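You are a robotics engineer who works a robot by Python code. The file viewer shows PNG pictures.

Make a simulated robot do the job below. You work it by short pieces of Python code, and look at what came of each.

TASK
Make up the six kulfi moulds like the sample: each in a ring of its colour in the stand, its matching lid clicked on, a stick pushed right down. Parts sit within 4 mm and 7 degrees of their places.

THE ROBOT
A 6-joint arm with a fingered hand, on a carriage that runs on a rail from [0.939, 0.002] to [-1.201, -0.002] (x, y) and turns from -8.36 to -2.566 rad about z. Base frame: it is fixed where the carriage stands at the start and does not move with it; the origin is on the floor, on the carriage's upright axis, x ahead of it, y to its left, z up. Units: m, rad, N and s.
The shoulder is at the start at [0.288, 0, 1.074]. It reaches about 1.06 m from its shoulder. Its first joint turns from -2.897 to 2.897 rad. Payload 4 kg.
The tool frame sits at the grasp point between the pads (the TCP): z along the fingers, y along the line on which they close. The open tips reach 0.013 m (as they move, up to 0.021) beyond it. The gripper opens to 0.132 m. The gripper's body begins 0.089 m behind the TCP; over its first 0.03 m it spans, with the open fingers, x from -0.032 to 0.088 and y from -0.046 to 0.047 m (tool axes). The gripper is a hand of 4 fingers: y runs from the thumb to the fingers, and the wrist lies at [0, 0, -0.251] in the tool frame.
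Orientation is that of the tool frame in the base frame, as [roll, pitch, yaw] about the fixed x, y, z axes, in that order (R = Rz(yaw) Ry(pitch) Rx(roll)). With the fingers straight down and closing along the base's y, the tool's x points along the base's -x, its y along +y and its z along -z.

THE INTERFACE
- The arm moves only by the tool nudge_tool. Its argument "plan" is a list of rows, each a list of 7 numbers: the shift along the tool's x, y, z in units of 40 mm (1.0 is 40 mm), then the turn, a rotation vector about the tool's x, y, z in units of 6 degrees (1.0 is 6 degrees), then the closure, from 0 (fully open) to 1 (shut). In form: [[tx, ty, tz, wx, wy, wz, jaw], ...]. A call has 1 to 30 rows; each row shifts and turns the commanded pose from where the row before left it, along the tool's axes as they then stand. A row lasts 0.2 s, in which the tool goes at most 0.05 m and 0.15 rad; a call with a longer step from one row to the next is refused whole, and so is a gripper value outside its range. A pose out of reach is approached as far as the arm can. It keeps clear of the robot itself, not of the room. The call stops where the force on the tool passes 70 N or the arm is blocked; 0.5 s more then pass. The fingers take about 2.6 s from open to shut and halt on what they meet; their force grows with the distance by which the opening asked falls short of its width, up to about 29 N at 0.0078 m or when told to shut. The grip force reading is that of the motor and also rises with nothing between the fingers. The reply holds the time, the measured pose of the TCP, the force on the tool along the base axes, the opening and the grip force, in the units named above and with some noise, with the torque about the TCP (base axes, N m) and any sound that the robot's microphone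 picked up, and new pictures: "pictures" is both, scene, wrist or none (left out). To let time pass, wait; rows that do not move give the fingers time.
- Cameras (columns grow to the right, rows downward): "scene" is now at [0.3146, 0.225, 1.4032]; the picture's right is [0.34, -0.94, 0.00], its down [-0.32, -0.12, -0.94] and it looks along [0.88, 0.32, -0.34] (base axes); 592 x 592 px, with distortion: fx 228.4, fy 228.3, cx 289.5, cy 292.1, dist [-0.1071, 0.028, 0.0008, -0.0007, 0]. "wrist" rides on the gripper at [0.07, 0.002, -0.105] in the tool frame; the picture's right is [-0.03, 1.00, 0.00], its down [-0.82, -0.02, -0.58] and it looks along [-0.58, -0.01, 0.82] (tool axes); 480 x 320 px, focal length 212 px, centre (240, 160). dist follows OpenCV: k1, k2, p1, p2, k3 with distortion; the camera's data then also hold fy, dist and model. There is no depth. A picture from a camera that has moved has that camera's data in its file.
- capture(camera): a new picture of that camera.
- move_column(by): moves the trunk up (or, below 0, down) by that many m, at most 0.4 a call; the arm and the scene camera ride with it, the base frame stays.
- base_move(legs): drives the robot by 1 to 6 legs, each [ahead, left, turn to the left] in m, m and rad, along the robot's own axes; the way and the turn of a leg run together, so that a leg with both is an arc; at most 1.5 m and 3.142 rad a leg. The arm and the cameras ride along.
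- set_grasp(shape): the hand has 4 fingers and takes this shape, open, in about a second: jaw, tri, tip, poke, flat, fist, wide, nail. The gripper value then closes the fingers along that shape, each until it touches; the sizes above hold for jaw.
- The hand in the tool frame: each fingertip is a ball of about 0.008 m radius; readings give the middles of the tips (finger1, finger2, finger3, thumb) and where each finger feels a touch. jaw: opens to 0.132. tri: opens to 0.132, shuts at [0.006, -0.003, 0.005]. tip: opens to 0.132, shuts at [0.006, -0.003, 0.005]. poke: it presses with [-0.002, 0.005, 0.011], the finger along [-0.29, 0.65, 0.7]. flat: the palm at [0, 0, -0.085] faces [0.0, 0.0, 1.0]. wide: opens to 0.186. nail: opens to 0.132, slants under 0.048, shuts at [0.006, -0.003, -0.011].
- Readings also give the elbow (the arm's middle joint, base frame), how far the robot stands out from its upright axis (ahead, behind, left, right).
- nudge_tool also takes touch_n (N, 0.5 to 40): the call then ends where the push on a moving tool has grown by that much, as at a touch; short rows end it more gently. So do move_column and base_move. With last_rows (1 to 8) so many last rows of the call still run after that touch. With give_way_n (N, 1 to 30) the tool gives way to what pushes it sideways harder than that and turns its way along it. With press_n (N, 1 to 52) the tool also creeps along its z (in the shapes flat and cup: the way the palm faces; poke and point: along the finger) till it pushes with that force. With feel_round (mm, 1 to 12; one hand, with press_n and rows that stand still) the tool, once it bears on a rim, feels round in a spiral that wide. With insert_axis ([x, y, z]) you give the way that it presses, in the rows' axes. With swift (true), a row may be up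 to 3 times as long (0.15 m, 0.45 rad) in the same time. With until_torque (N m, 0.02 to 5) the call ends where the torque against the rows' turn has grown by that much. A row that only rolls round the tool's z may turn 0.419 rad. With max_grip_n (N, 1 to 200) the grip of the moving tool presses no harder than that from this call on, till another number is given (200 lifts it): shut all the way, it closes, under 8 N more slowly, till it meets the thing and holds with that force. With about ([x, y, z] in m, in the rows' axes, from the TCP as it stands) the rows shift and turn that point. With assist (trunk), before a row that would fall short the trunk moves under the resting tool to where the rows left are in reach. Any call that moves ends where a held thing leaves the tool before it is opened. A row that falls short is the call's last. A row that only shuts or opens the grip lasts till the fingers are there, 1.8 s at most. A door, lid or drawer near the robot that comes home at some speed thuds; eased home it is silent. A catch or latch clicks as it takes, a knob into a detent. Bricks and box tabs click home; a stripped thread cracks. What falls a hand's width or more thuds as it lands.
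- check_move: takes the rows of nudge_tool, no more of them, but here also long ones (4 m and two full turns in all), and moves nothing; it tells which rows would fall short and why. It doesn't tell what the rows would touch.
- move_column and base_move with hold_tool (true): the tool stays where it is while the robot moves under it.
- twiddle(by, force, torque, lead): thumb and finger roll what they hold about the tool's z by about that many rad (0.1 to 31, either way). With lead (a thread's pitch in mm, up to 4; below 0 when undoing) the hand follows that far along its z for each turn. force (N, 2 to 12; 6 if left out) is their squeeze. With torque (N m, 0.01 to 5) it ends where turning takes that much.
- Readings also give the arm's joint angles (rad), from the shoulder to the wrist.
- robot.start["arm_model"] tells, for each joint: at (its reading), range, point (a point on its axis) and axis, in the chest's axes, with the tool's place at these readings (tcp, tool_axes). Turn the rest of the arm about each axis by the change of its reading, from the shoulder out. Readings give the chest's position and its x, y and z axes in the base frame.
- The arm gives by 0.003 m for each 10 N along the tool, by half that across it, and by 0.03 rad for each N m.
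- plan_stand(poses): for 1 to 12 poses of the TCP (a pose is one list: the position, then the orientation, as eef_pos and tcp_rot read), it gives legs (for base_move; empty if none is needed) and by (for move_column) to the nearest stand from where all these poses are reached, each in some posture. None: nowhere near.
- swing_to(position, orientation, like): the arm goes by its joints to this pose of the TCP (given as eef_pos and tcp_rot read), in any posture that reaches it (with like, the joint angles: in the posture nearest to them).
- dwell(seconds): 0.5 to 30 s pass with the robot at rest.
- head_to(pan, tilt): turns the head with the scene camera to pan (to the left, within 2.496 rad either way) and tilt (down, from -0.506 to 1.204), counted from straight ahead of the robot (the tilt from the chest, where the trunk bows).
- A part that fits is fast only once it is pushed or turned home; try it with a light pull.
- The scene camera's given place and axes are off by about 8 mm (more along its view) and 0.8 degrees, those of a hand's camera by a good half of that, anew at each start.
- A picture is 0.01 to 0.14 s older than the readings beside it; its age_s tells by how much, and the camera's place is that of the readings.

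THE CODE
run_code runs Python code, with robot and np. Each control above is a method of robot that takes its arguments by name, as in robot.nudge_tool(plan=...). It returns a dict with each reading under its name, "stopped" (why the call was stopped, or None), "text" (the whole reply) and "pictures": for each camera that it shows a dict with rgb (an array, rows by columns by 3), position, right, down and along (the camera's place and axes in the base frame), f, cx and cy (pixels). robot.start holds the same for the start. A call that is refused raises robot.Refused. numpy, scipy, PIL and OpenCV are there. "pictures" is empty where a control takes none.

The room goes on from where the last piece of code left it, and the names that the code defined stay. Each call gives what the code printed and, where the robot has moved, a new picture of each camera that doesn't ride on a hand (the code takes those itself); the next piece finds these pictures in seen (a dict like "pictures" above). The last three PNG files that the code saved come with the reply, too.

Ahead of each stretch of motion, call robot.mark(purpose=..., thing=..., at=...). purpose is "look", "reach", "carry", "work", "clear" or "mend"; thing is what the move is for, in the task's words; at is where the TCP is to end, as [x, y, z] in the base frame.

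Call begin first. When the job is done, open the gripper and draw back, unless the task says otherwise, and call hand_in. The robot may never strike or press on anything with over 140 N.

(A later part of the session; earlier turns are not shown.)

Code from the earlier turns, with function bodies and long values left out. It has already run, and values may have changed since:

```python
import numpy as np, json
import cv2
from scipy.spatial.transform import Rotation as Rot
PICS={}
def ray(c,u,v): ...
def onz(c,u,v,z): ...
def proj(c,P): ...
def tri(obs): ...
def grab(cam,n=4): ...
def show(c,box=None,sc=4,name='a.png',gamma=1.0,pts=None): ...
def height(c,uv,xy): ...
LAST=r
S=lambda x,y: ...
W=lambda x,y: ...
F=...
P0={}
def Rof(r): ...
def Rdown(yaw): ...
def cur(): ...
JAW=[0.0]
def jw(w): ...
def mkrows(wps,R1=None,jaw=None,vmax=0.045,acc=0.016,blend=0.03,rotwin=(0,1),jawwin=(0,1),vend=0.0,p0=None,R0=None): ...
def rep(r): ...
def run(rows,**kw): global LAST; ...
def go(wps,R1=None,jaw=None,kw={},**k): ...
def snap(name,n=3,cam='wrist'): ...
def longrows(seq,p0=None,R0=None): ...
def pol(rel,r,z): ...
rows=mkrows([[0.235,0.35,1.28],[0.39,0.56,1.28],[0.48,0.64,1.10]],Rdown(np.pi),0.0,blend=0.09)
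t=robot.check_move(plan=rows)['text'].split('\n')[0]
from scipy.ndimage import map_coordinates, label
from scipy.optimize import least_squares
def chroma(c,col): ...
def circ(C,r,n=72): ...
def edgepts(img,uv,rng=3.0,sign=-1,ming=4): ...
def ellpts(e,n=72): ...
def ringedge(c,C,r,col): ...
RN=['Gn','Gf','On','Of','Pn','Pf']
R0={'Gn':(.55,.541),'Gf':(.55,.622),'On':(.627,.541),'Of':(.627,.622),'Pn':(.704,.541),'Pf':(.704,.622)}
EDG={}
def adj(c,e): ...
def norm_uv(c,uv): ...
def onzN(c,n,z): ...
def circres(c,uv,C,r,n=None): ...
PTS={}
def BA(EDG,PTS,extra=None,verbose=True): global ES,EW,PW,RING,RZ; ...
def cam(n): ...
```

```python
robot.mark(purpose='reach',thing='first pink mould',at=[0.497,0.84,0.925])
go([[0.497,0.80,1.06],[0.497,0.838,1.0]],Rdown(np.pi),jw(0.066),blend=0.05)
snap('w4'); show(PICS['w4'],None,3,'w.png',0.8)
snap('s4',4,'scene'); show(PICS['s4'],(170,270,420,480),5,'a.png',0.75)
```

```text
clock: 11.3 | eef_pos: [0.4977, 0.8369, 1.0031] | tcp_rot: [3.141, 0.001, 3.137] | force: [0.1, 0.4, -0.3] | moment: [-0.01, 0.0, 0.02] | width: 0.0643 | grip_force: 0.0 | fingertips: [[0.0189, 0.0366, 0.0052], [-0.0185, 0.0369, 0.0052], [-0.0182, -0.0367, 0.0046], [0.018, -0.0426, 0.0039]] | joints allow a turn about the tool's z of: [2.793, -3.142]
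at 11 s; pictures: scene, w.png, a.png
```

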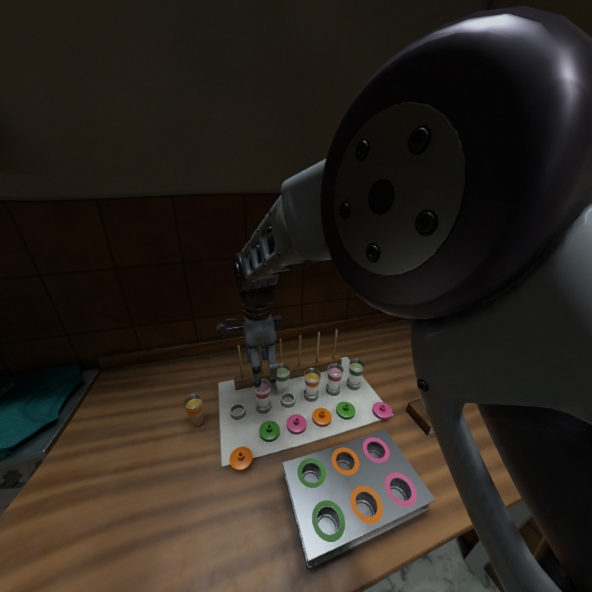

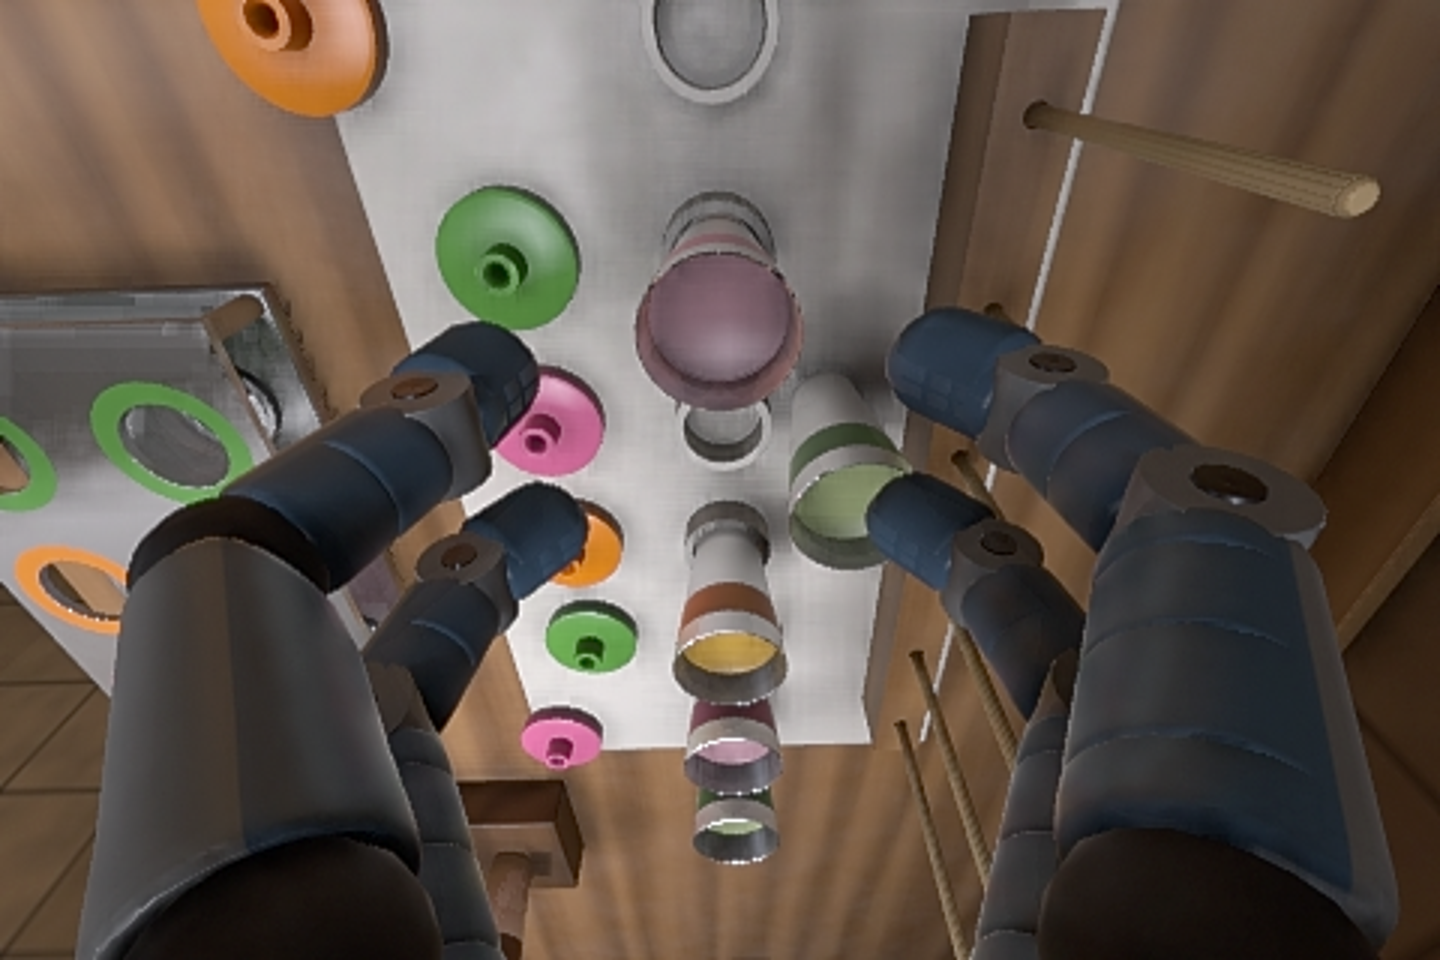

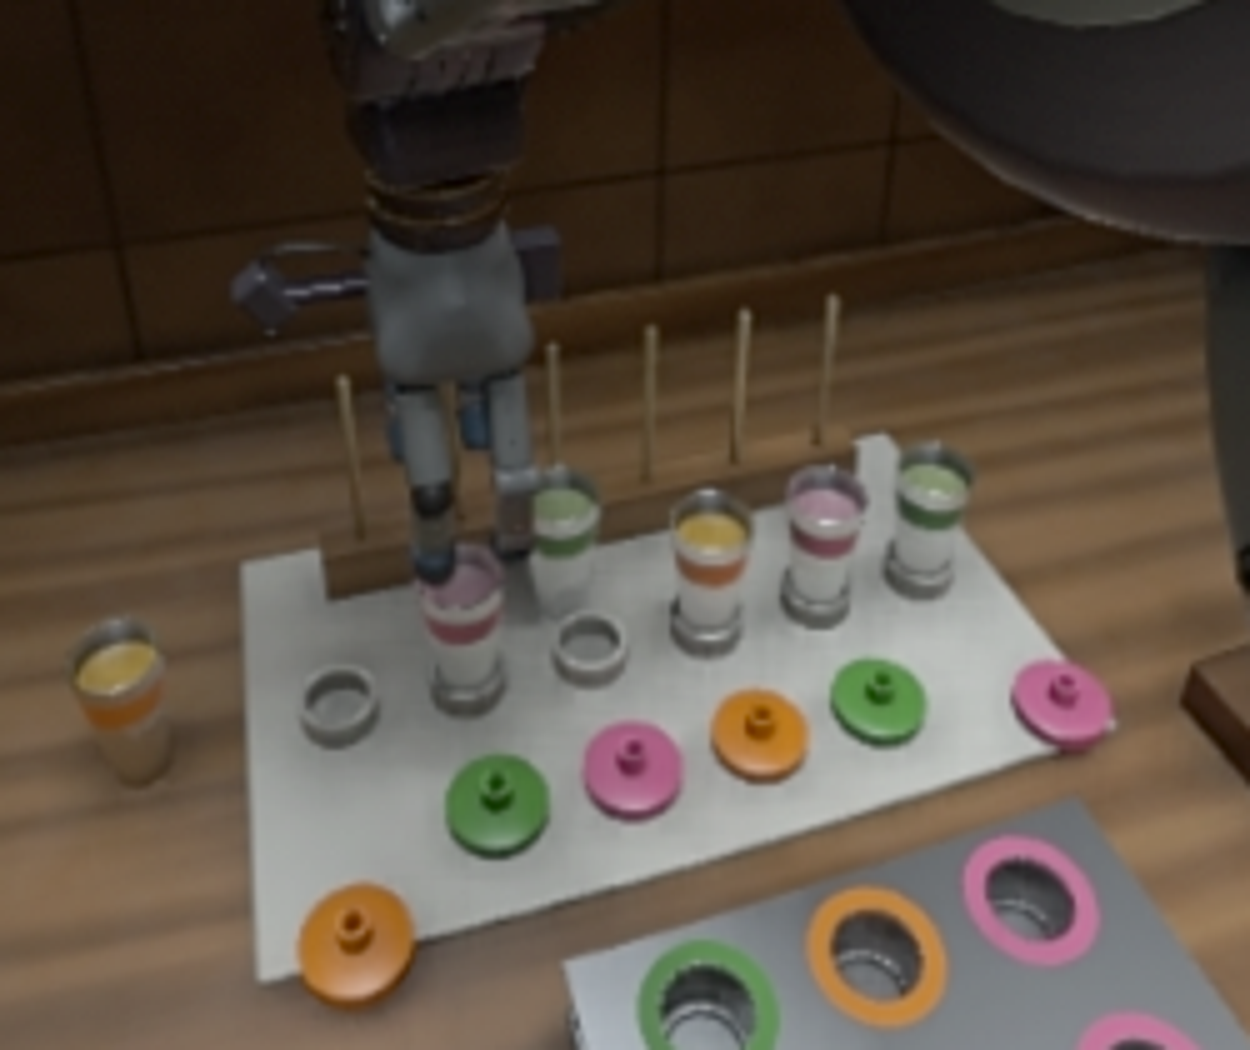

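```python
def tcp_from_cam(c):
    M=np.c_[c['right'],c['down'],c['along']];return M,np.array(c['position'])
for n in ['w2','w3','w4']:
    c=PICS[n];p,R=c['tcp'];M,o=tcp_from_cam(c);print(n,R.T@(o-p),(R.T@M).T.ravel())
show(PICS['w4'],(200,50,320,200),9,'w.png',0.8)
show(PICS['w4'],(130,0,230,170),8,'a.png',0.8)
show(PICS['w4'],(160,160,340,300),8,'b.png',0.8)
```

```text
w2 [ 0.071   0.0023 -0.1034] [-0.0234  0.9998  0.001  -0.8171 -0.0186 -0.5761 -0.576  -0.0142  0.8174]
w3 [ 0.0703  0.0028 -0.1046] [-0.0279  0.9995  0.0012 -0.8152 -0.0221 -0.5787 -0.5785 -0.0171  0.8156]
w4 [ 0.0702  0.0038 -0.1035] [-0.0262  0.9996  0.0003 -0.8154 -0.0211 -0.5784 -0.5782 -0.0153  0.8158]
at 11 s; pictures: w.png, a.png, b.png
```

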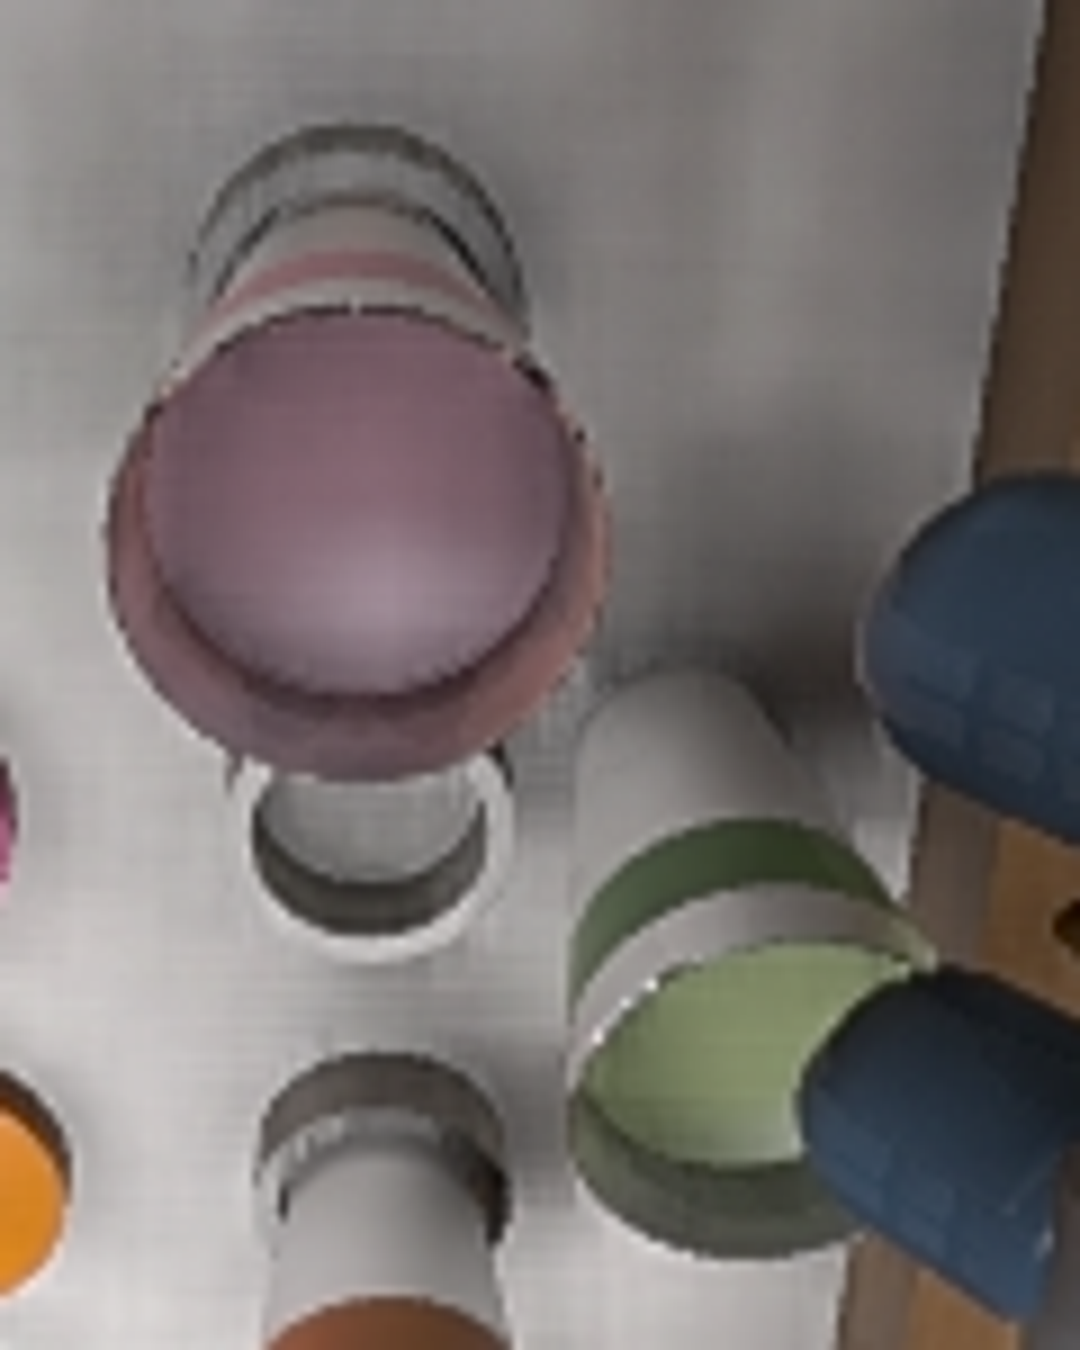

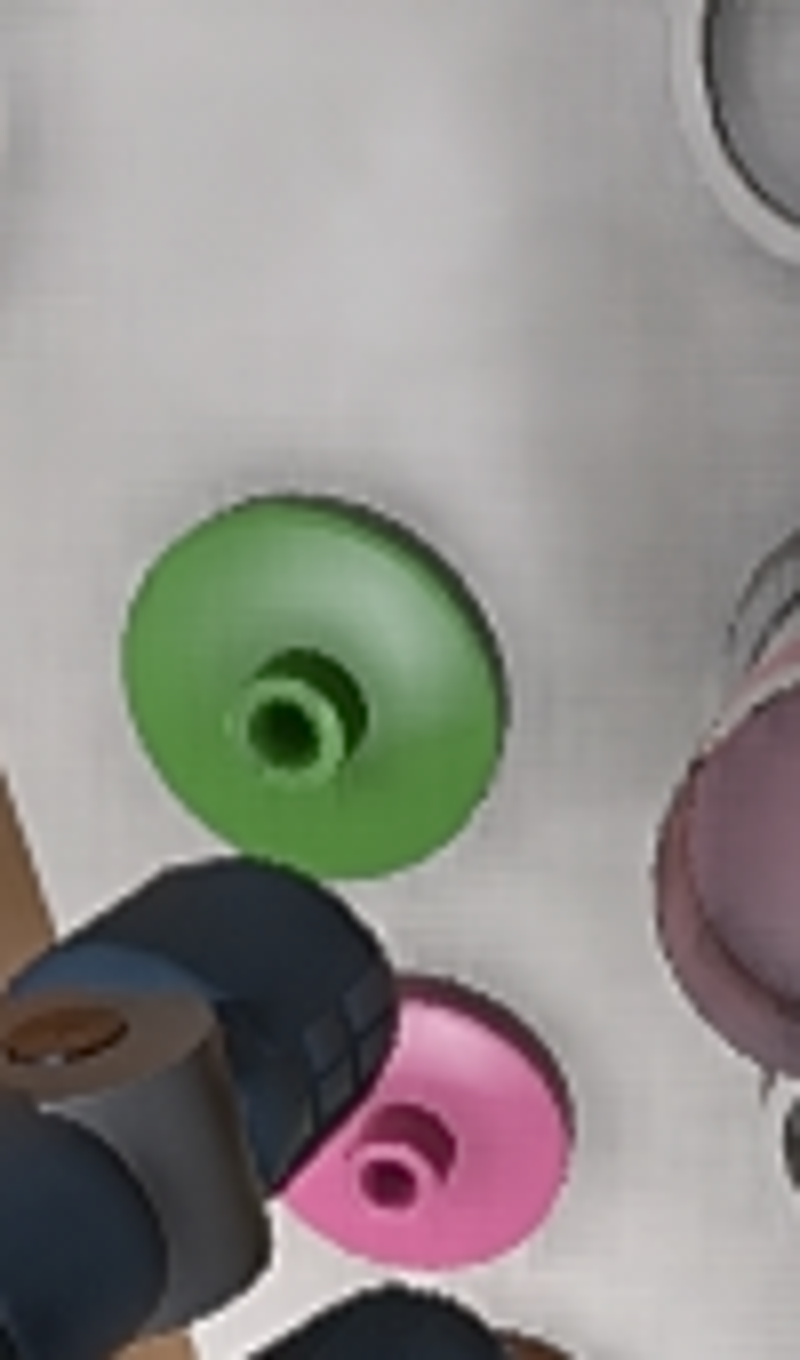

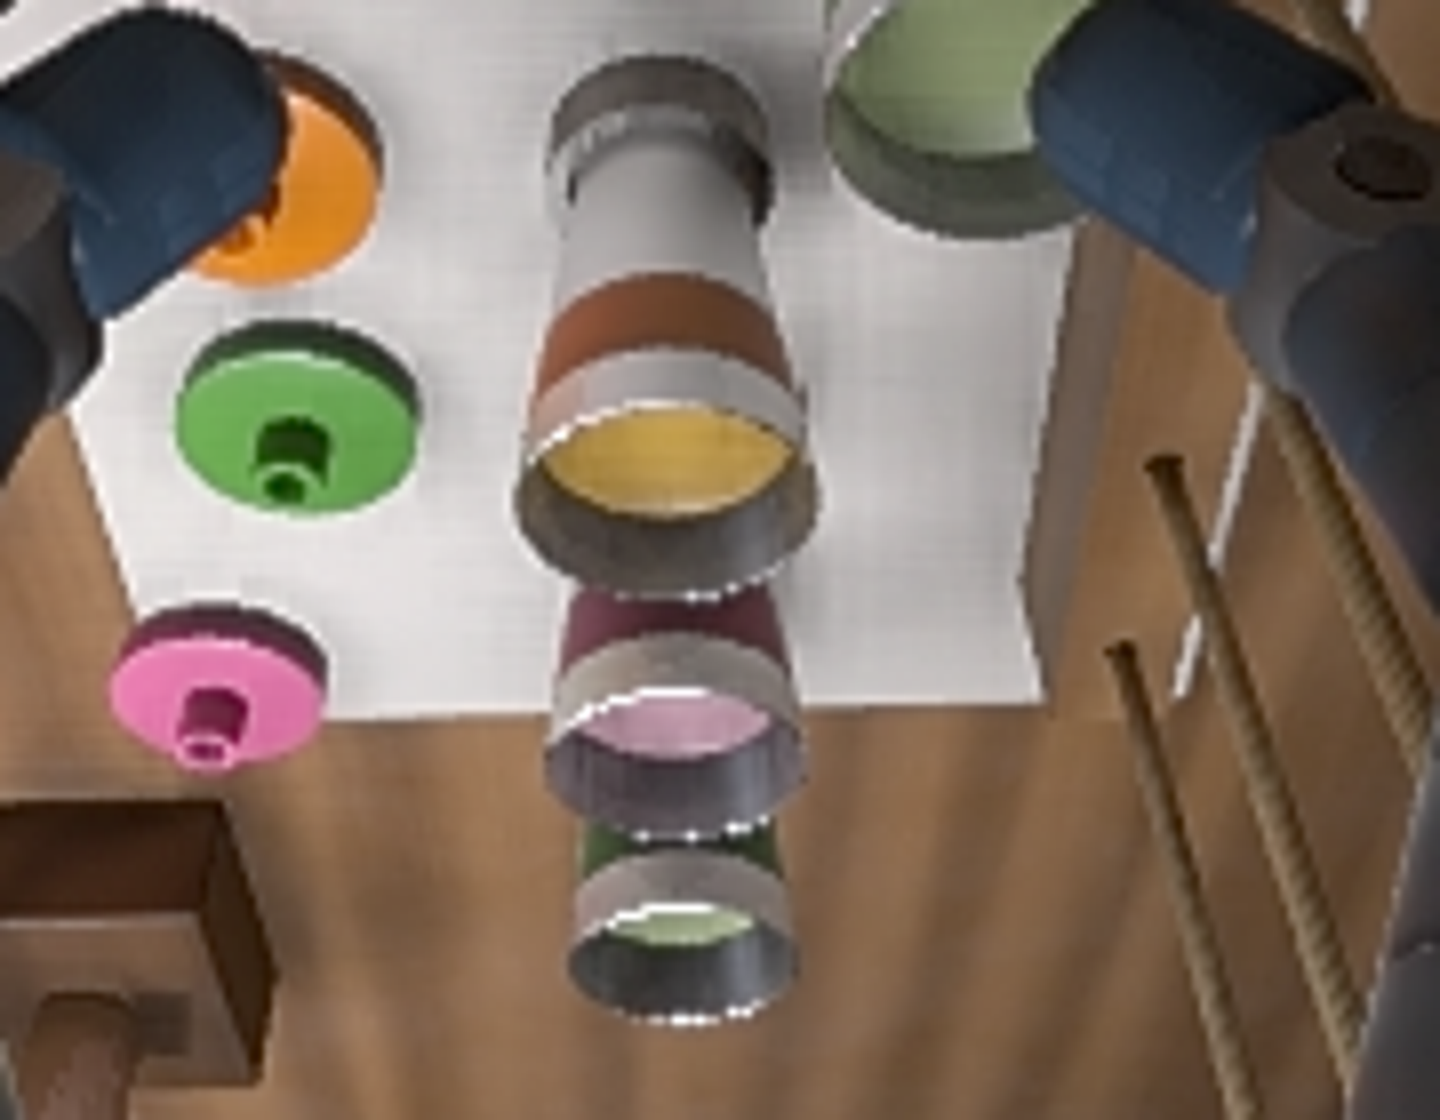

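```python
from scipy.sparse import lil_matrix
CIR={n:dict(xy=RING[n].copy(),cls='ring') for n in RN}
CLS={'ring':[RZ,0.0286],'mrim':[0.934,0.0235],'mrimT':[0.932,0.0235],'ltop':[0.858,0.026]}
for n in ['mP1','mG1','mO2','mP2','mG2']:
    CIR[n]=dict(xy=PW[n][:2].copy(),cls='mrim')
CIR['mP1']['xy']=np.array([0.497,0.838])
def crop(box,sc): return lambda x,y:(box[0]+x/sc-.5,box[1]+y/sc-.5)
a=crop((200,50),9);b=crop((160,160),8);l=crop((130,0),8)
EDG['w4','mP1']=np.array([a(*p) for p in [(104,540),(611,540),(360,303),(365,781),(150,405),(535,360),(170,700),(560,680),(240,752),(480,750),(250,325),(450,318),(590,455)]])
EDG['w4','mG1']=np.array([a(*p) for p in [(566,1110),(750,1259),(600,1198),(680,1248),(830,1248),(600,1035),(650,987),(720,952),(800,938),(870,945)]])
EDG['w4','mO2']=np.array([b(*p) for p in [(513,495),(820,485),(662,400),(672,600),(555,430),(775,425),(550,565),(790,555)]])
EDG['w4','mP2']=np.array([b(*p) for p in [(544,762),(806,755),(672,689),(680,838),(585,710),(765,707),(585,815),(770,810)]])
EDG['w4','mG2']=np.array([b(*p) for p in [(568,965),(799,958),(685,902),(690,1022),(600,922),(770,918),(605,1005),(770,1000)]])
for n in ['Gf']:
    e=ringedge(cam('w4'),[*RING[n],RZ],0.0286,n[0]); keep=~((e[:,0]>50)&(e[:,1]>158)); EDG['w4',n]=e[keep]
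for n in ['mP1','mG1','mO2','mP2','mG2']:
    if n in PTS: PTS[n]=[o for o in PTS[n] if o[0]!='s2' or n!='mP1']
PTS['bossG1'].append(('w4',)+l(288,733));PTS['bossP1'].append(('w4',)+l(387,1184));PTS['bossG2'].append(('w4',)+b(285,488));PTS['bossP2'].append(('w4',)+b(206,751))
PTS['bossO1'].append(('w4',262/3-.5,20/3-.5))
PTS['st1'].append(('w4',1360/3-.5,197/3-.5))
PTS['sb1']=[('s2',)+S(361,312)[1:],('w2',)+W(1052,458)[1:],('w3',1404/3-.5,133/3-.5),('w4',1037/3-.5,116/3-.5)];PW['sb1']=P0['sb1']
PTS['sb2']=[('s2',)+S(461,294)[1:],('w2',)+W(960,500)[1:],('w3',1329/3-.5,274/3-.5)];PW['sb2']=P0['sb2']
PTS['standtopfar']=[('s2',)+S(565,738)[1:],('w3',150+848/8-.5,90+8/8-.5),('w4',205/3-.5,320/3-.5)];PW['standtopfar']=np.array([0.505,0.66,0.89])
def BA2(extra=None,verbose=True,showpts=True):
    global EW,ES,DP
    pn=sorted({k[0] for k in EDG}|{o[0] for v in PTS.values() for o in v}); ptn=[n for n in PTS if n not in CIR]; cn=[n for n in CIR]; kn=list(CLS)
    NU={k:norm_uv(PICS[k[0]],v) for k,v in EDG.items()}
    idx={};x0=list(np.r_[EW,ES])
    def add(k,v): idx[k]=slice(len(x0),len(x0)+len(v));x0.extend(v)
    for p in pn:add(('p',p),DP.get(p,np.zeros(6)))
    for n in cn:add(('c',n),CIR[n]['xy'])
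    for k in kn:add(('k',k),CLS[k])
    for n in ptn:add(('t',n),PW[n])
    x0=np.array(x0,float)
    def cams(x): return {p:adj(PICS[p],(x[:6] if p[0]=='w' else x[6:12])+x[idx['p',p]]) for p in pn}
    def ctr(x,n):
        if n in CIR: return np.r_[x[idx['c',n]],x[idx['k',CIR[n]['cls']]][0]]
        return x[idx['t',n]]
    def res(x):
        C=cams(x);o=[x[:3]/0.004,x[3:6]/0.007,x[6:9]/0.008,x[9:12]/0.012,(x[12:]-x0[12:])/0.05]
        for p in pn:
            k=2 if p in('s0','s1','w1') else 1
            d=x[idx['p',p]];o+=[d[:3]/(0.0006*k),d[3:]/(0.0012*k)]
        for (p,n),e in EDG.items():
            o.append(circres(C[p],e,ctr(x,n),x[idx['k',CIR[n]['cls']]][1],NU[p,n])/(0.35*np.sqrt(max(len(e)/12,1))))
        for n in PTS:
            for p,u,v in PTS[n]:o.append((proj(C[p],ctr(x,n))[0]-[u,v])/(0.7 if n in CIR else 0.4))
        if extra:o.append(extra(x,C,ctr))
        return np.concatenate(o)
    s=least_squares(res,x0,x_scale=0.001,loss='soft_l1',f_scale=2,max_nfev=25);x=s.x
    sd=np.sqrt(np.diag(np.linalg.inv(s.jac.T@s.jac)));C=cams(x)
    EW,ES=x[:6].copy(),x[6:12].copy()
    for p in pn:DP[p]=x[idx['p',p]].copy()
    for n in cn:CIR[n]['xy']=x[idx['c',n]].copy()
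    for k in kn:CLS[k]=list(x[idx['k',k]])
    for n in ptn:PW[n]=x[idx['t',n]].copy()
    if verbose:
        print('wrist',EW,sd[:6]);print('scene',ES,sd[6:12])
        for k in kn:print(k,np.array(CLS[k]),sd[idx['k',k]])
        for n in cn:print(n,CIR[n]['xy'],sd[idx['c',n]])
        for p in pn:print(p,DP[p],'rms',{k[1]:round(float(np.sqrt(np.mean(circres(C[p],e,ctr(x,k[1]),CLS[CIR[k[1]]['cls']][1])**2))),2) for k,e in EDG.items() if k[0]==p})
        if showpts:
            for n in PTS:print(n,ctr(x,n),[(p,*np.round(proj(C[p],ctr(x,n))[0]-[u,v],1).tolist()) for p,u,v in PTS[n]])
DP={}
def cam(n): return adj(PICS[n],(EW if n[0]=='w' else ES)+DP.get(n,np.zeros(6)))
BA2()
```

```text
wrist [-0.0007  0.0003  0.0009  0.0058  0.0046  0.0046] [0.0015 0.0023 0.003  0.0016 0.002  0.0022]
scene [-0.006  -0.0044  0.0128 -0.0159  0.0025 -0.0033] [0.0016 0.0036 0.002  0.0027 0.0027 0.0024]
ring [0.8943 0.0285] [0.0036 0.0001]
mrim [0.9393 0.0229] [0.0036 0.0001]
mrimT [0.932  0.0235] [0.05 0.05]
ltop [0.858 0.026] [0.05 0.05]
Gn [0.553  0.5449] [0.0012 0.0012]
Gf [0.5531 0.6251] [0.0012 0.0013]
On [0.6282 0.5447] [0.0012 0.0012]
Of [0.6282 0.6247] [0.0013 0.0013]
Pn [0.7033 0.5444] [0.0013 0.0013]
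Pf [0.7032 0.6245] [0.0013 0.0013]
mP1 [0.4957 0.8387] [0.0016 0.0016]
mG1 [0.5616 0.883 ] [0.0017 0.0016]
mO2 [0.6362 0.8382] [0.0018 0.0016]
mP2 [0.7064 0.838 ] [0.0019 0.0016]
mG2 [0.776  0.8382] [0.0022 0.0017]
s0 [ 0.0003 -0.0004 -0.0002 -0.0001  0.0004 -0.0016] rms {'Gn': 0.12, 'Gf': 0.19, 'On': 0.11, 'Of': 0.16, 'Pn': 0.23, 'Pf': 0.31}
s1 [ 0.0001 -0.0001  0.0001 -0.0002  0.0005 -0.0012] rms {'Gn': 0.16, 'Gf': 0.17, 'On': 0.14, 'Of': 0.2, 'Pn': 0.26, 'Pf': 0.34}
s2 [-0.0001  0.0001  0.0001 -0.0001 -0.0002  0.0007] rms {'Gn': 0.43, 'Gf': 0.31, 'On': 0.2, 'Of': 0.16, 'Pn': 0.18, 'Pf': 0.13}
w1 [ 0.0006  0.0009  0.0003  0.0017 -0.0004  0.0004] rms {'Gn': 0.32, 'Gf': 0.33, 'On': 0.34, 'Of': 0.32, 'Pn': 0.45, 'Pf': 0.43}
w2 [-0.0001  0.0003 -0.0004 -0.0011  0.0012  0.0015] rms {'Gn': 0.27, 'Gf': 0.3, 'On': 0.3, 'Of': 0.34, 'Pn': 0.38, 'Pf': 0.39}
w3 [-0.0002 -0.0003 -0.0002 -0.0009 -0.0002 -0.0004] rms {'Gn': 0.23, 'Gf': 0.26, 'On': 0.2, 'Of': 0.17, 'Pn': 0.11, 'Pf': 0.12}
w4 [ 0.0001 -0.0002  0.0006  0.002  -0.0007 -0.0009] rms {'mP1': 0.29, 'mG1': 0.26, 'mO2': 0.19, 'mP2': 0.17, 'mG2': 0.24, 'Gf': 0.45}
bossO1 [0.4201 0.7093 0.8778] [('s2', 0.2, 0.4), ('w2', 0.2, 0.9), ('w3', -0.1, 0.1), ('w4', 0.1, -0.2)]
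bossG1 [0.4954 0.7597 0.8761] [('s2', 0.2, 0.3), ('w2', 0.2, 0.8), ('w3', -0.1, 0.1), ('w4', 0.1, -0.2)]
bossP1 [0.5655 0.7591 0.8768] [('s2', 0.2, 0.5), ('w2', -0.0, 1.0), ('w3', 0.1, 0.3), ('w4', 0.0, -0.4)]
bossO2 [0.635  0.7594 0.8746] [('s2', -0.1, 0.6), ('w2', 0.0, 0.1), ('w3', 0.2, 0.2)]
bossG2 [0.7057 0.7591 0.876 ] [('s2', -0.1, 0.4), ('w2', -0.1, 0.5), ('w3', 0.3, 1.0), ('w4', -0.1, -0.7)]
bossP2 [0.8002 0.7259 0.876 ] [('s2', -0.3, 0.4), ('w2', -0.2, 0.3), ('w3', 0.1, 0.9), ('w4', -0.0, -0.5)]
mO1 [0.3232 0.8391 0.9307] [('s2', 0.0, 0.0), ('w2', 0.0, 0.0)]
mP1 [0.4957 0.8387 0.9393] [('w2', 0.1, 0.2), ('w3', -1.2, 1.8)]
mG1 [0.5616 0.883  0.9393] [('s2', 0.2, -0.9), ('w2', 0.6, 0.3)]
mO2 [0.6362 0.8382 0.9393] [('s2', 0.3, -0.4), ('w2', 0.1, 0.4)]
mP2 [0.7064 0.838  0.9393] [('s2', 0.3, -0.5), ('w2', 0.1, 0.3)]
mG2 [0.776  0.8382 0.9393] [('s2', 0.2, -0.6), ('w2', -0.0, 0.3), ('w3', 1.9, 1.3)]
st1 [0.4504 0.9332 1.0064] [('s2', -0.3, 0.5), ('w2', 0.4, 0.0), ('w4', 0.0, 0.1)]
st2 [0.5107 0.931  1.0081] [('s2', 0.1, 0.1), ('w2', 0.1, 0.0)]
st3 [0.5706 0.9307 1.0074] [('s2', 0.1, 0.1), ('w2', 0.1, 0.1)]
st4 [0.6317 0.934  1.0054] [('s2', -0.0, -0.0), ('w2', -0.0, -0.0)]
st5 [0.6902 0.9312 1.0066] [('s2', 0.2, 0.1), ('w2', 0.2, 0.1)]
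cloth [0.3758 0.7097 0.854 ] [('s2', 0.0, 0.0), ('w2', 0.0, 0.0)]
sb1 [0.4504 0.9338 0.8913] [('s2', 0.1, -0.5), ('w2', 0.1, 0.4), ('w3', -0.4, -0.4), ('w4', 0.1, 0.1)]
sb2 [0.5116 0.9349 0.8897] [('s2', 0.1, -0.7), ('w2', 0.0, 0.0), ('w3', -0.2, -0.2)]
standtopfar [0.503  0.6609 0.8927] [('s2', -0.1, -0.0), ('w3', -0.1, -0.3), ('w4', 0.0, 0.2)]
at 11 s; pictures: none, as the robot has not moved
```

```python
CAMP=np.array([0.0703,0.0024,-0.1047])
_M=np.mean([PICS[n]['tcp'][1].T@tcp_from_cam(PICS[n])[0] for n in ['w2','w3','w4']]+[Rof(robot.start).T@tcp_from_cam(PICS['w0'])[0]],0);U,_,Vt=np.linalg.svd(_M);CAMR=U@Vt
def tool_from_cam(c):
    M,o=tcp_from_cam(c);U,_,Vt=np.linalg.svd(M);R=(U@Vt)@CAMR.T;return o-R@CAMP,R
EST=[np.array([0.4977,0.8382,1.0017]),tool_from_cam(PICS['w4'])[1]]
def cur(): return EST[0].copy(),EST[1].copy()
def blendR(A,B,f): return A@Rot.from_rotvec(f*Rot.from_matrix(A.T@B).as_rotvec()).as_matrix()
LOG=[]
def run(rows,**kw):
    global LAST
    assert len(rows)<=30,len(rows)
    p,R=cur()
    for w in rows:
        p=p+R@np.array(w[:3])*0.04;R=R@Rot.from_rotvec(np.array(w[3:6])*np.radians(6)).as_matrix()
    r=robot.nudge_tool(plan=rows,pictures='wrist',**kw); LAST=r; JAW[0]=rows[-1][6]; rep(r)
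    pc,Rc=tool_from_cam(r['pictures']['wrist']);pe,Re=np.array(r['eef_pos']),Rof(r)
    pm=(pc+pe)/2;Rm=blendR(Rc,Re,0.5)
    free=not r['stopped'] and not any(k in kw for k in('press_n','give_way_n','feel_round')) and np.linalg.norm(pm-p)<0.004
    f=0.4 if free else 1.0
    EST[0]=p+(pm-p)*f;EST[1]=blendR(R,Rm,f)
    print('   cam-cmd',np.round((pc-p)*1e3,1),'eef-cmd',np.round((pe-p)*1e3,1),'rot',np.round(Rot.from_matrix(Rm@R.T).as_rotvec(),4),'est',EST[0])
    LOG.append((p,R,pc,Rc,pe,Re,r['text']))
    return r
def still(n,jaw=None): return [[0,0,0,0,0,0,JAW[0] if jaw is None else jaw]]*n
robot.mark(purpose='reach',thing='first pink mould',at=[0.4957,0.8387,0.929])
go([[*CIR['mP1']['xy'],0.929]],Rdown(np.pi),vmax=0.03,acc=0.012)
snap('w5'); show(PICS['w5'],None,3,'w.png',0.8,proj(cam('w5'),circ([*CIR['mP1']['xy'],CLS['mrim'][0]],CLS['mrim'][1])))
```

```text
clock: 12.7 | eef_pos: [0.4961, 0.8385, 0.9291] | tcp_rot: [-3.141, 0.003, -3.139] | force: [0.0, -0.3, 0.0] | moment: [0.01, -0.04, -0.01] | width: 0.0662 | grip_force: 0.1 | fingertips: [[0.0181, 0.0416, 0.0054], [-0.0186, 0.0412, 0.0061], [-0.0167, -0.0407, 0.0044], [0.0187, -0.0415, 0.0051]] | joints allow a turn about the tool's z of: [2.793, -3.142]  
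   cam-cmd [ 0.8 -0.7  0.4] eef-cmd [ 0.4 -0.2  0.1] rot [-0.0001 -0.0022  0.0029] est [0.4959 0.8385 0.9291]
at 13 s; pictures: scene, w.png
```

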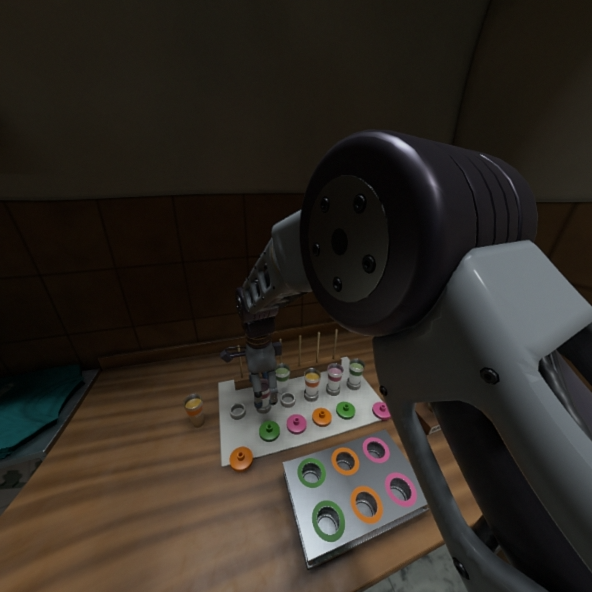

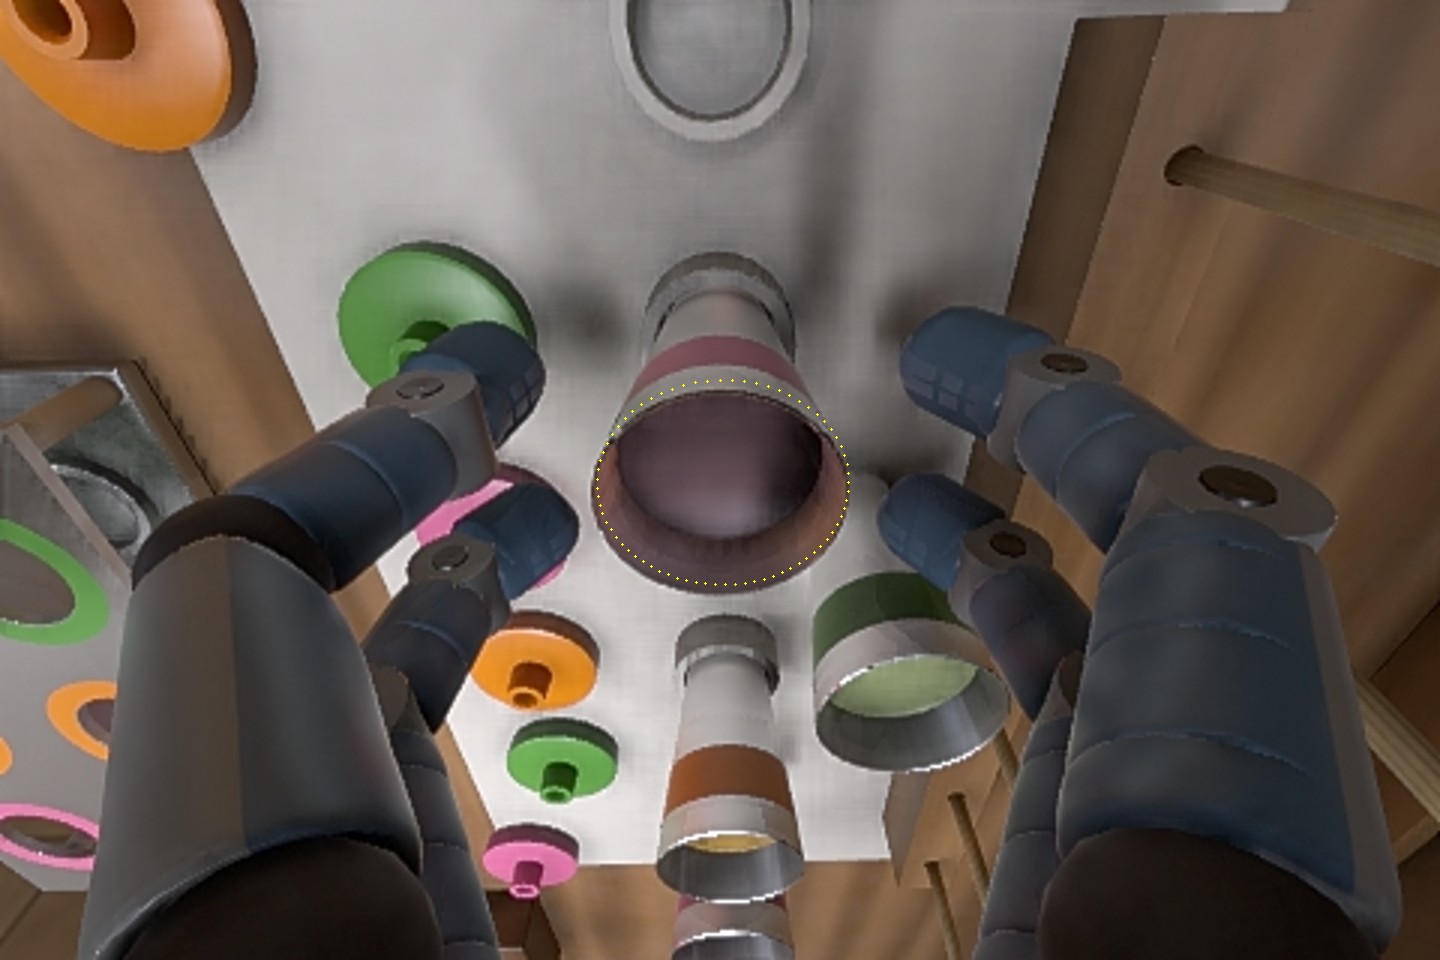

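```python
def refine(pn,pts,rng=1.5,n=48,its=2):
    """edge points near an ellipse through hand-picked points"""
    c=PICS[pn];uv=ellpts(cv2.fitEllipse(np.array(pts,np.float32)),n)
    return edgepts(c['rgb'].astype(float),uv,rng,ming=10)
show(PICS['w5'],(185,110,345,310),7,'w.png',0.8)
show(PICS['w5'],(150,195,220,310),10,'a.png',0.8)
```

```text
at 13 s; pictures: w.png, a.png
```

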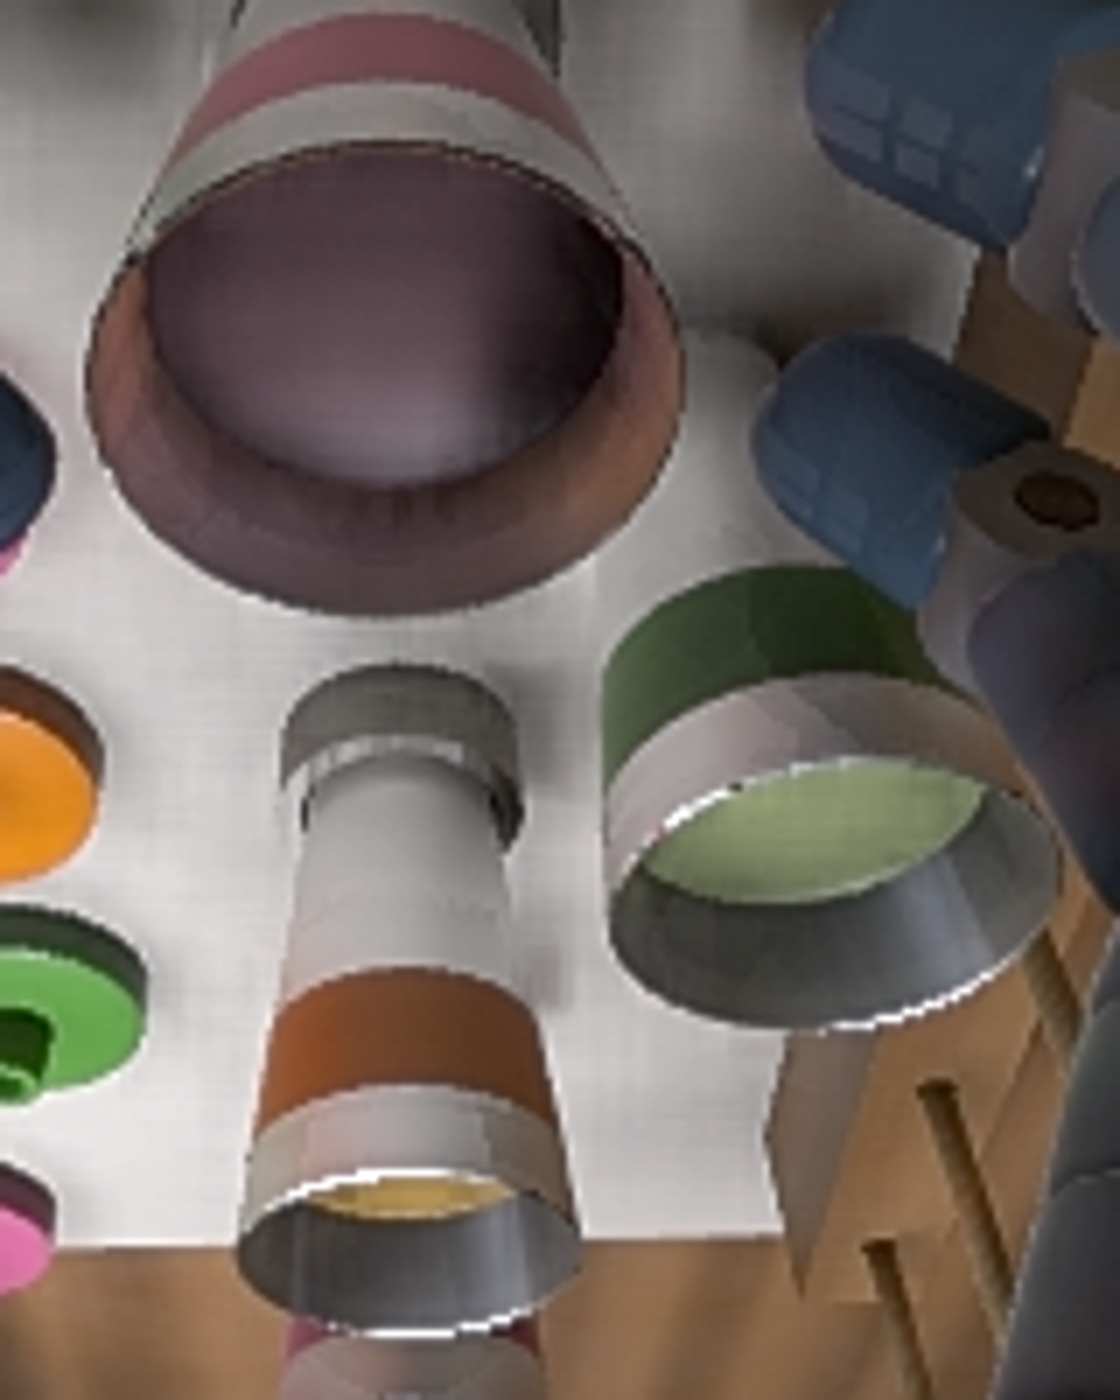

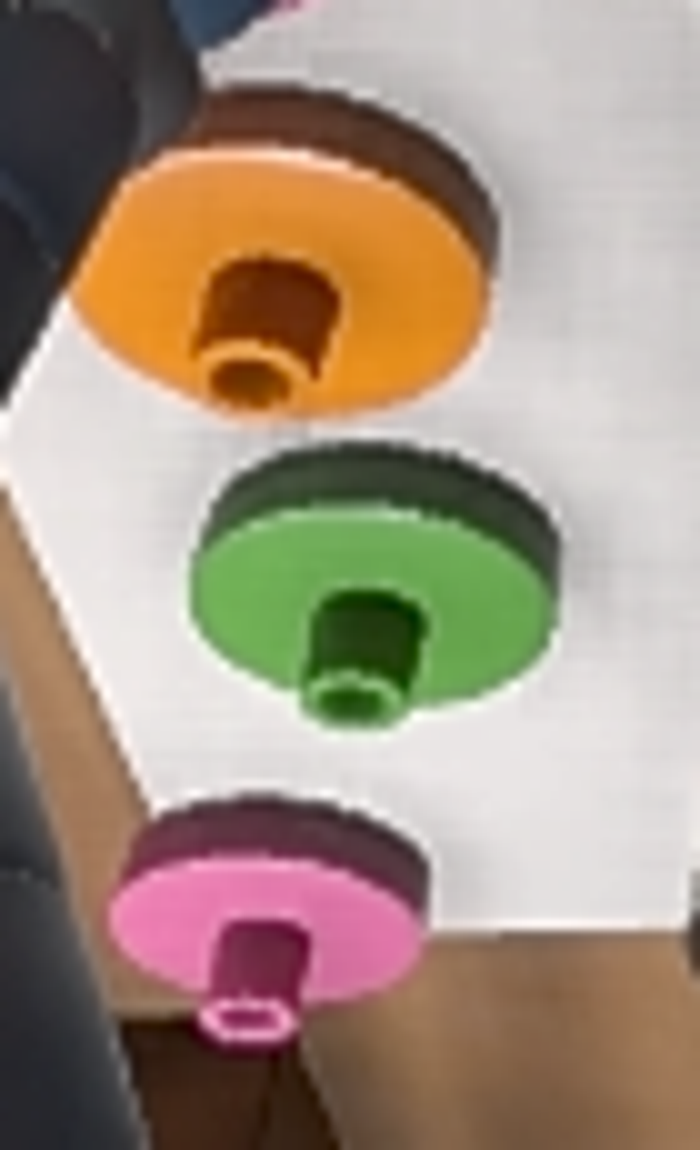

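```python
a=crop((185,110),7);l=crop((150,195),10)
EDG['w5','mP1']=np.array([a(*p) for p in [(84,378),(687,368),(385,141),(388,617),(135,255),(630,240),(250,170),(520,163),(140,512),(630,510),(250,590),(530,585)]])
EDG['w5','mG1']=np.array([a(*p) for p in [(608,910),(1063,865),(870,756),(810,1031),(660,833),(735,783),(1020,793),(680,1005),(940,1008),(1020,950)]])
EDG['w5','mO2']=np.array([a(*p) for p in [(236,1255),(583,1245),(405,1166),(415,1339),(290,1190),(530,1187),(290,1316),(530,1314)]])
PTS['bossO2'].append(('w5',)+l(249,382));PTS['bossG2'].append(('w5',)+l(352,700));PTS['bossP2'].append(('w5',)+l(247,1019))
PTS['sb1'].append(('w5',1186/3-.5,166/3-.5))
PTS['mP1']=[o for o in PTS['mP1'] if o[0]!='w3'];PTS['mG2']=[o for o in PTS['mG2'] if o[0]!='w3']
BA2()
def tipsworld(r=None):
    p,R=cur();return p+np.array((r or LAST)['fingertips'])@R.T
c=cam('w5');p,R=tool_from_cam(PICS['w5'])
T=p+np.array(LAST['fingertips'])@R.T
pts=[]
for t in T:
    d=t-c['position'];d/=np.linalg.norm(d);e1=np.cross(d,[0,0,1]);e1/=np.linalg.norm(e1);e2=np.cross(d,e1);an=np.linspace(0,6.28,40)
    pts.append(proj(c,t+0.008*(np.outer(np.cos(an),e1)+np.outer(np.sin(an),e2))))
show(PICS['w5'],(110,80,390,230),5,'w.png',0.7,np.vstack(pts+[proj(c,circ([*CIR['mP1']['xy'],CLS['mrim'][0]],CLS['mrim'][1]))]))
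```

```text
wrist [-0.0015  0.0009  0.0009  0.0072  0.0051  0.0059] [0.0015 0.0023 0.003  0.0015 0.0018 0.0021]
scene [-0.0059 -0.0042  0.0126 -0.0155  0.003  -0.0027] [0.0016 0.0036 0.0019 0.0027 0.0026 0.0024]
ring [0.8953 0.0285] [0.0035 0.0001]
mrim [0.9402 0.0229] [0.0036 0.0001]
mrimT [0.932  0.0235] [0.05 0.05]
ltop [0.858 0.026] [0.05 0.05]
Gn [0.5528 0.5445] [0.0012 0.0012]
Gf [0.553  0.6245] [0.0012 0.0012]
On [0.6279 0.5442] [0.0012 0.0012]
Of [0.628  0.6241] [0.0012 0.0013]
Pn [0.7028 0.5438] [0.0012 0.0012]
Pf [0.7028 0.6238] [0.0013 0.0013]
mP1 [0.4961 0.8376] [0.0015 0.0015]
mG1 [0.5618 0.8819] [0.0016 0.0015]
mO2 [0.6363 0.8371] [0.0017 0.0015]
mP2 [0.7063 0.8369] [0.0019 0.0015]
mG2 [0.7757 0.8371] [0.0021 0.0016]
s0 [ 0.0001 -0.0003  0.     -0.0002  0.0003 -0.0015] rms {'Gn': 0.12, 'Gf': 0.18, 'On': 0.11, 'Of': 0.16, 'Pn': 0.23, 'Pf': 0.31}
s1 [ 0.     -0.0001  0.0003 -0.0002  0.0004 -0.0011] rms {'Gn': 0.15, 'Gf': 0.17, 'On': 0.14, 'Of': 0.2, 'Pn': 0.26, 'Pf': 0.34}
s2 [-0.0001  0.0001 -0.     -0.     -0.0002  0.0006] rms {'Gn': 0.42, 'Gf': 0.31, 'On': 0.19, 'Of': 0.15, 'Pn': 0.19, 'Pf': 0.13}
w1 [ 0.0008  0.0013  0.0003  0.001  -0.0001  0.0001] rms {'Gn': 0.32, 'Gf': 0.33, 'On': 0.34, 'Of': 0.32, 'Pn': 0.45, 'Pf': 0.43}
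w2 [ 0.      0.0005 -0.0005 -0.0022  0.0013  0.0012] rms {'Gn': 0.27, 'Gf': 0.3, 'On': 0.29, 'Of': 0.34, 'Pn': 0.38, 'Pf': 0.38}
w3 [-0.0002 -0.0002 -0.0004 -0.0013 -0.0004 -0.0009] rms {'Gn': 0.23, 'Gf': 0.26, 'On': 0.2, 'Of': 0.17, 'Pn': 0.1, 'Pf': 0.11}
w4 [-0.0002  0.0002  0.0002  0.0015 -0.0008 -0.0012] rms {'mP1': 0.3, 'mG1': 0.28, 'mO2': 0.17, 'mP2': 0.18, 'mG2': 0.21, 'Gf': 0.45}
w5 [ 0.0001 -0.001   0.0008  0.0019  0.0002  0.0011] rms {'mP1': 0.37, 'mG1': 0.36, 'mO2': 0.43}
bossO1 [0.4203 0.7087 0.879 ] [('s2', 0.2, 0.4), ('w2', 0.2, 0.9), ('w3', -0.1, 0.2), ('w4', 0.1, -0.2)]
bossG1 [0.4955 0.7589 0.8773] [('s2', 0.2, 0.3), ('w2', 0.2, 0.8), ('w3', -0.1, 0.1), ('w4', 0.1, -0.2)]
bossP1 [0.5655 0.7583 0.8779] [('s2', 0.2, 0.5), ('w2', -0.0, 1.0), ('w3', 0.1, 0.3), ('w4', 0.0, -0.4)]
bossO2 [0.6349 0.7582 0.8776] [('s2', -0.0, 0.2), ('w2', -0.1, 0.6), ('w3', 0.3, 0.8), ('w5', -0.2, -0.5)]
bossG2 [0.7053 0.7581 0.8772] [('s2', -0.1, 0.4), ('w2', -0.2, 0.5), ('w3', 0.3, 1.1), ('w4', -0.2, -0.7), ('w5', 0.0, -0.0)]
bossP2 [0.7994 0.7249 0.8772] [('s2', -0.3, 0.4), ('w2', -0.2, 0.4), ('w3', 0.1, 0.9), ('w4', -0.1, -0.4), ('w5', 0.1, -0.0)]
mO1 [0.3238 0.8381 0.932 ] [('s2', -0.0, -0.0), ('w2', -0.0, -0.0)]
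mP1 [0.4961 0.8376 0.9402] [('w2', -0.0, 0.2)]
mG1 [0.5618 0.8819 0.9402] [('s2', 0.3, -0.9), ('w2', 0.6, 0.3)]
mO2 [0.6363 0.8371 0.9402] [('s2', 0.3, -0.4), ('w2', 0.1, 0.4)]
mP2 [0.7063 0.8369 0.9402] [('s2', 0.3, -0.5), ('w2', 0.1, 0.3)]
mG2 [0.7757 0.8371 0.9402] [('s2', 0.2, -0.7), ('w2', -0.0, 0.4)]
st1 [0.4509 0.932  1.0075] [('s2', -0.3, 0.4), ('w2', 0.4, 0.0), ('w4', 0.0, 0.1)]
st2 [0.5109 0.9296 1.0093] [('s2', 0.1, 0.1), ('w2', 0.1, 0.0)]
st3 [0.5707 0.9293 1.0085] [('s2', 0.1, 0.1), ('w2', 0.1, 0.1)]
st4 [0.6317 0.9326 1.0064] [('s2', -0.0, -0.0), ('w2', -0.0, -0.0)]
st5 [0.6901 0.9299 1.0075] [('s2', 0.2, 0.2), ('w2', 0.2, 0.1)]
cloth [0.3762 0.709  0.8553] [('s2', -0.0, -0.0), ('w2', -0.0, -0.0)]
sb1 [0.4505 0.9327 0.8923] [('s2', -0.0, -0.5), ('w2', 0.2, 0.3), ('w3', -0.5, -0.6), ('w4', 0.1, -0.3), ('w5', 0.0, 0.4)]
sb2 [0.5118 0.9339 0.8909] [('s2', 0.1, -0.7), ('w2', 0.0, -0.0), ('w3', -0.2, -0.2)]
standtopfar [0.5031 0.6603 0.8937] [('s2', -0.1, -0.0), ('w3', -0.1, -0.3), ('w4', 0.0, 0.2)]
at 13 s; pictures: w.png
```

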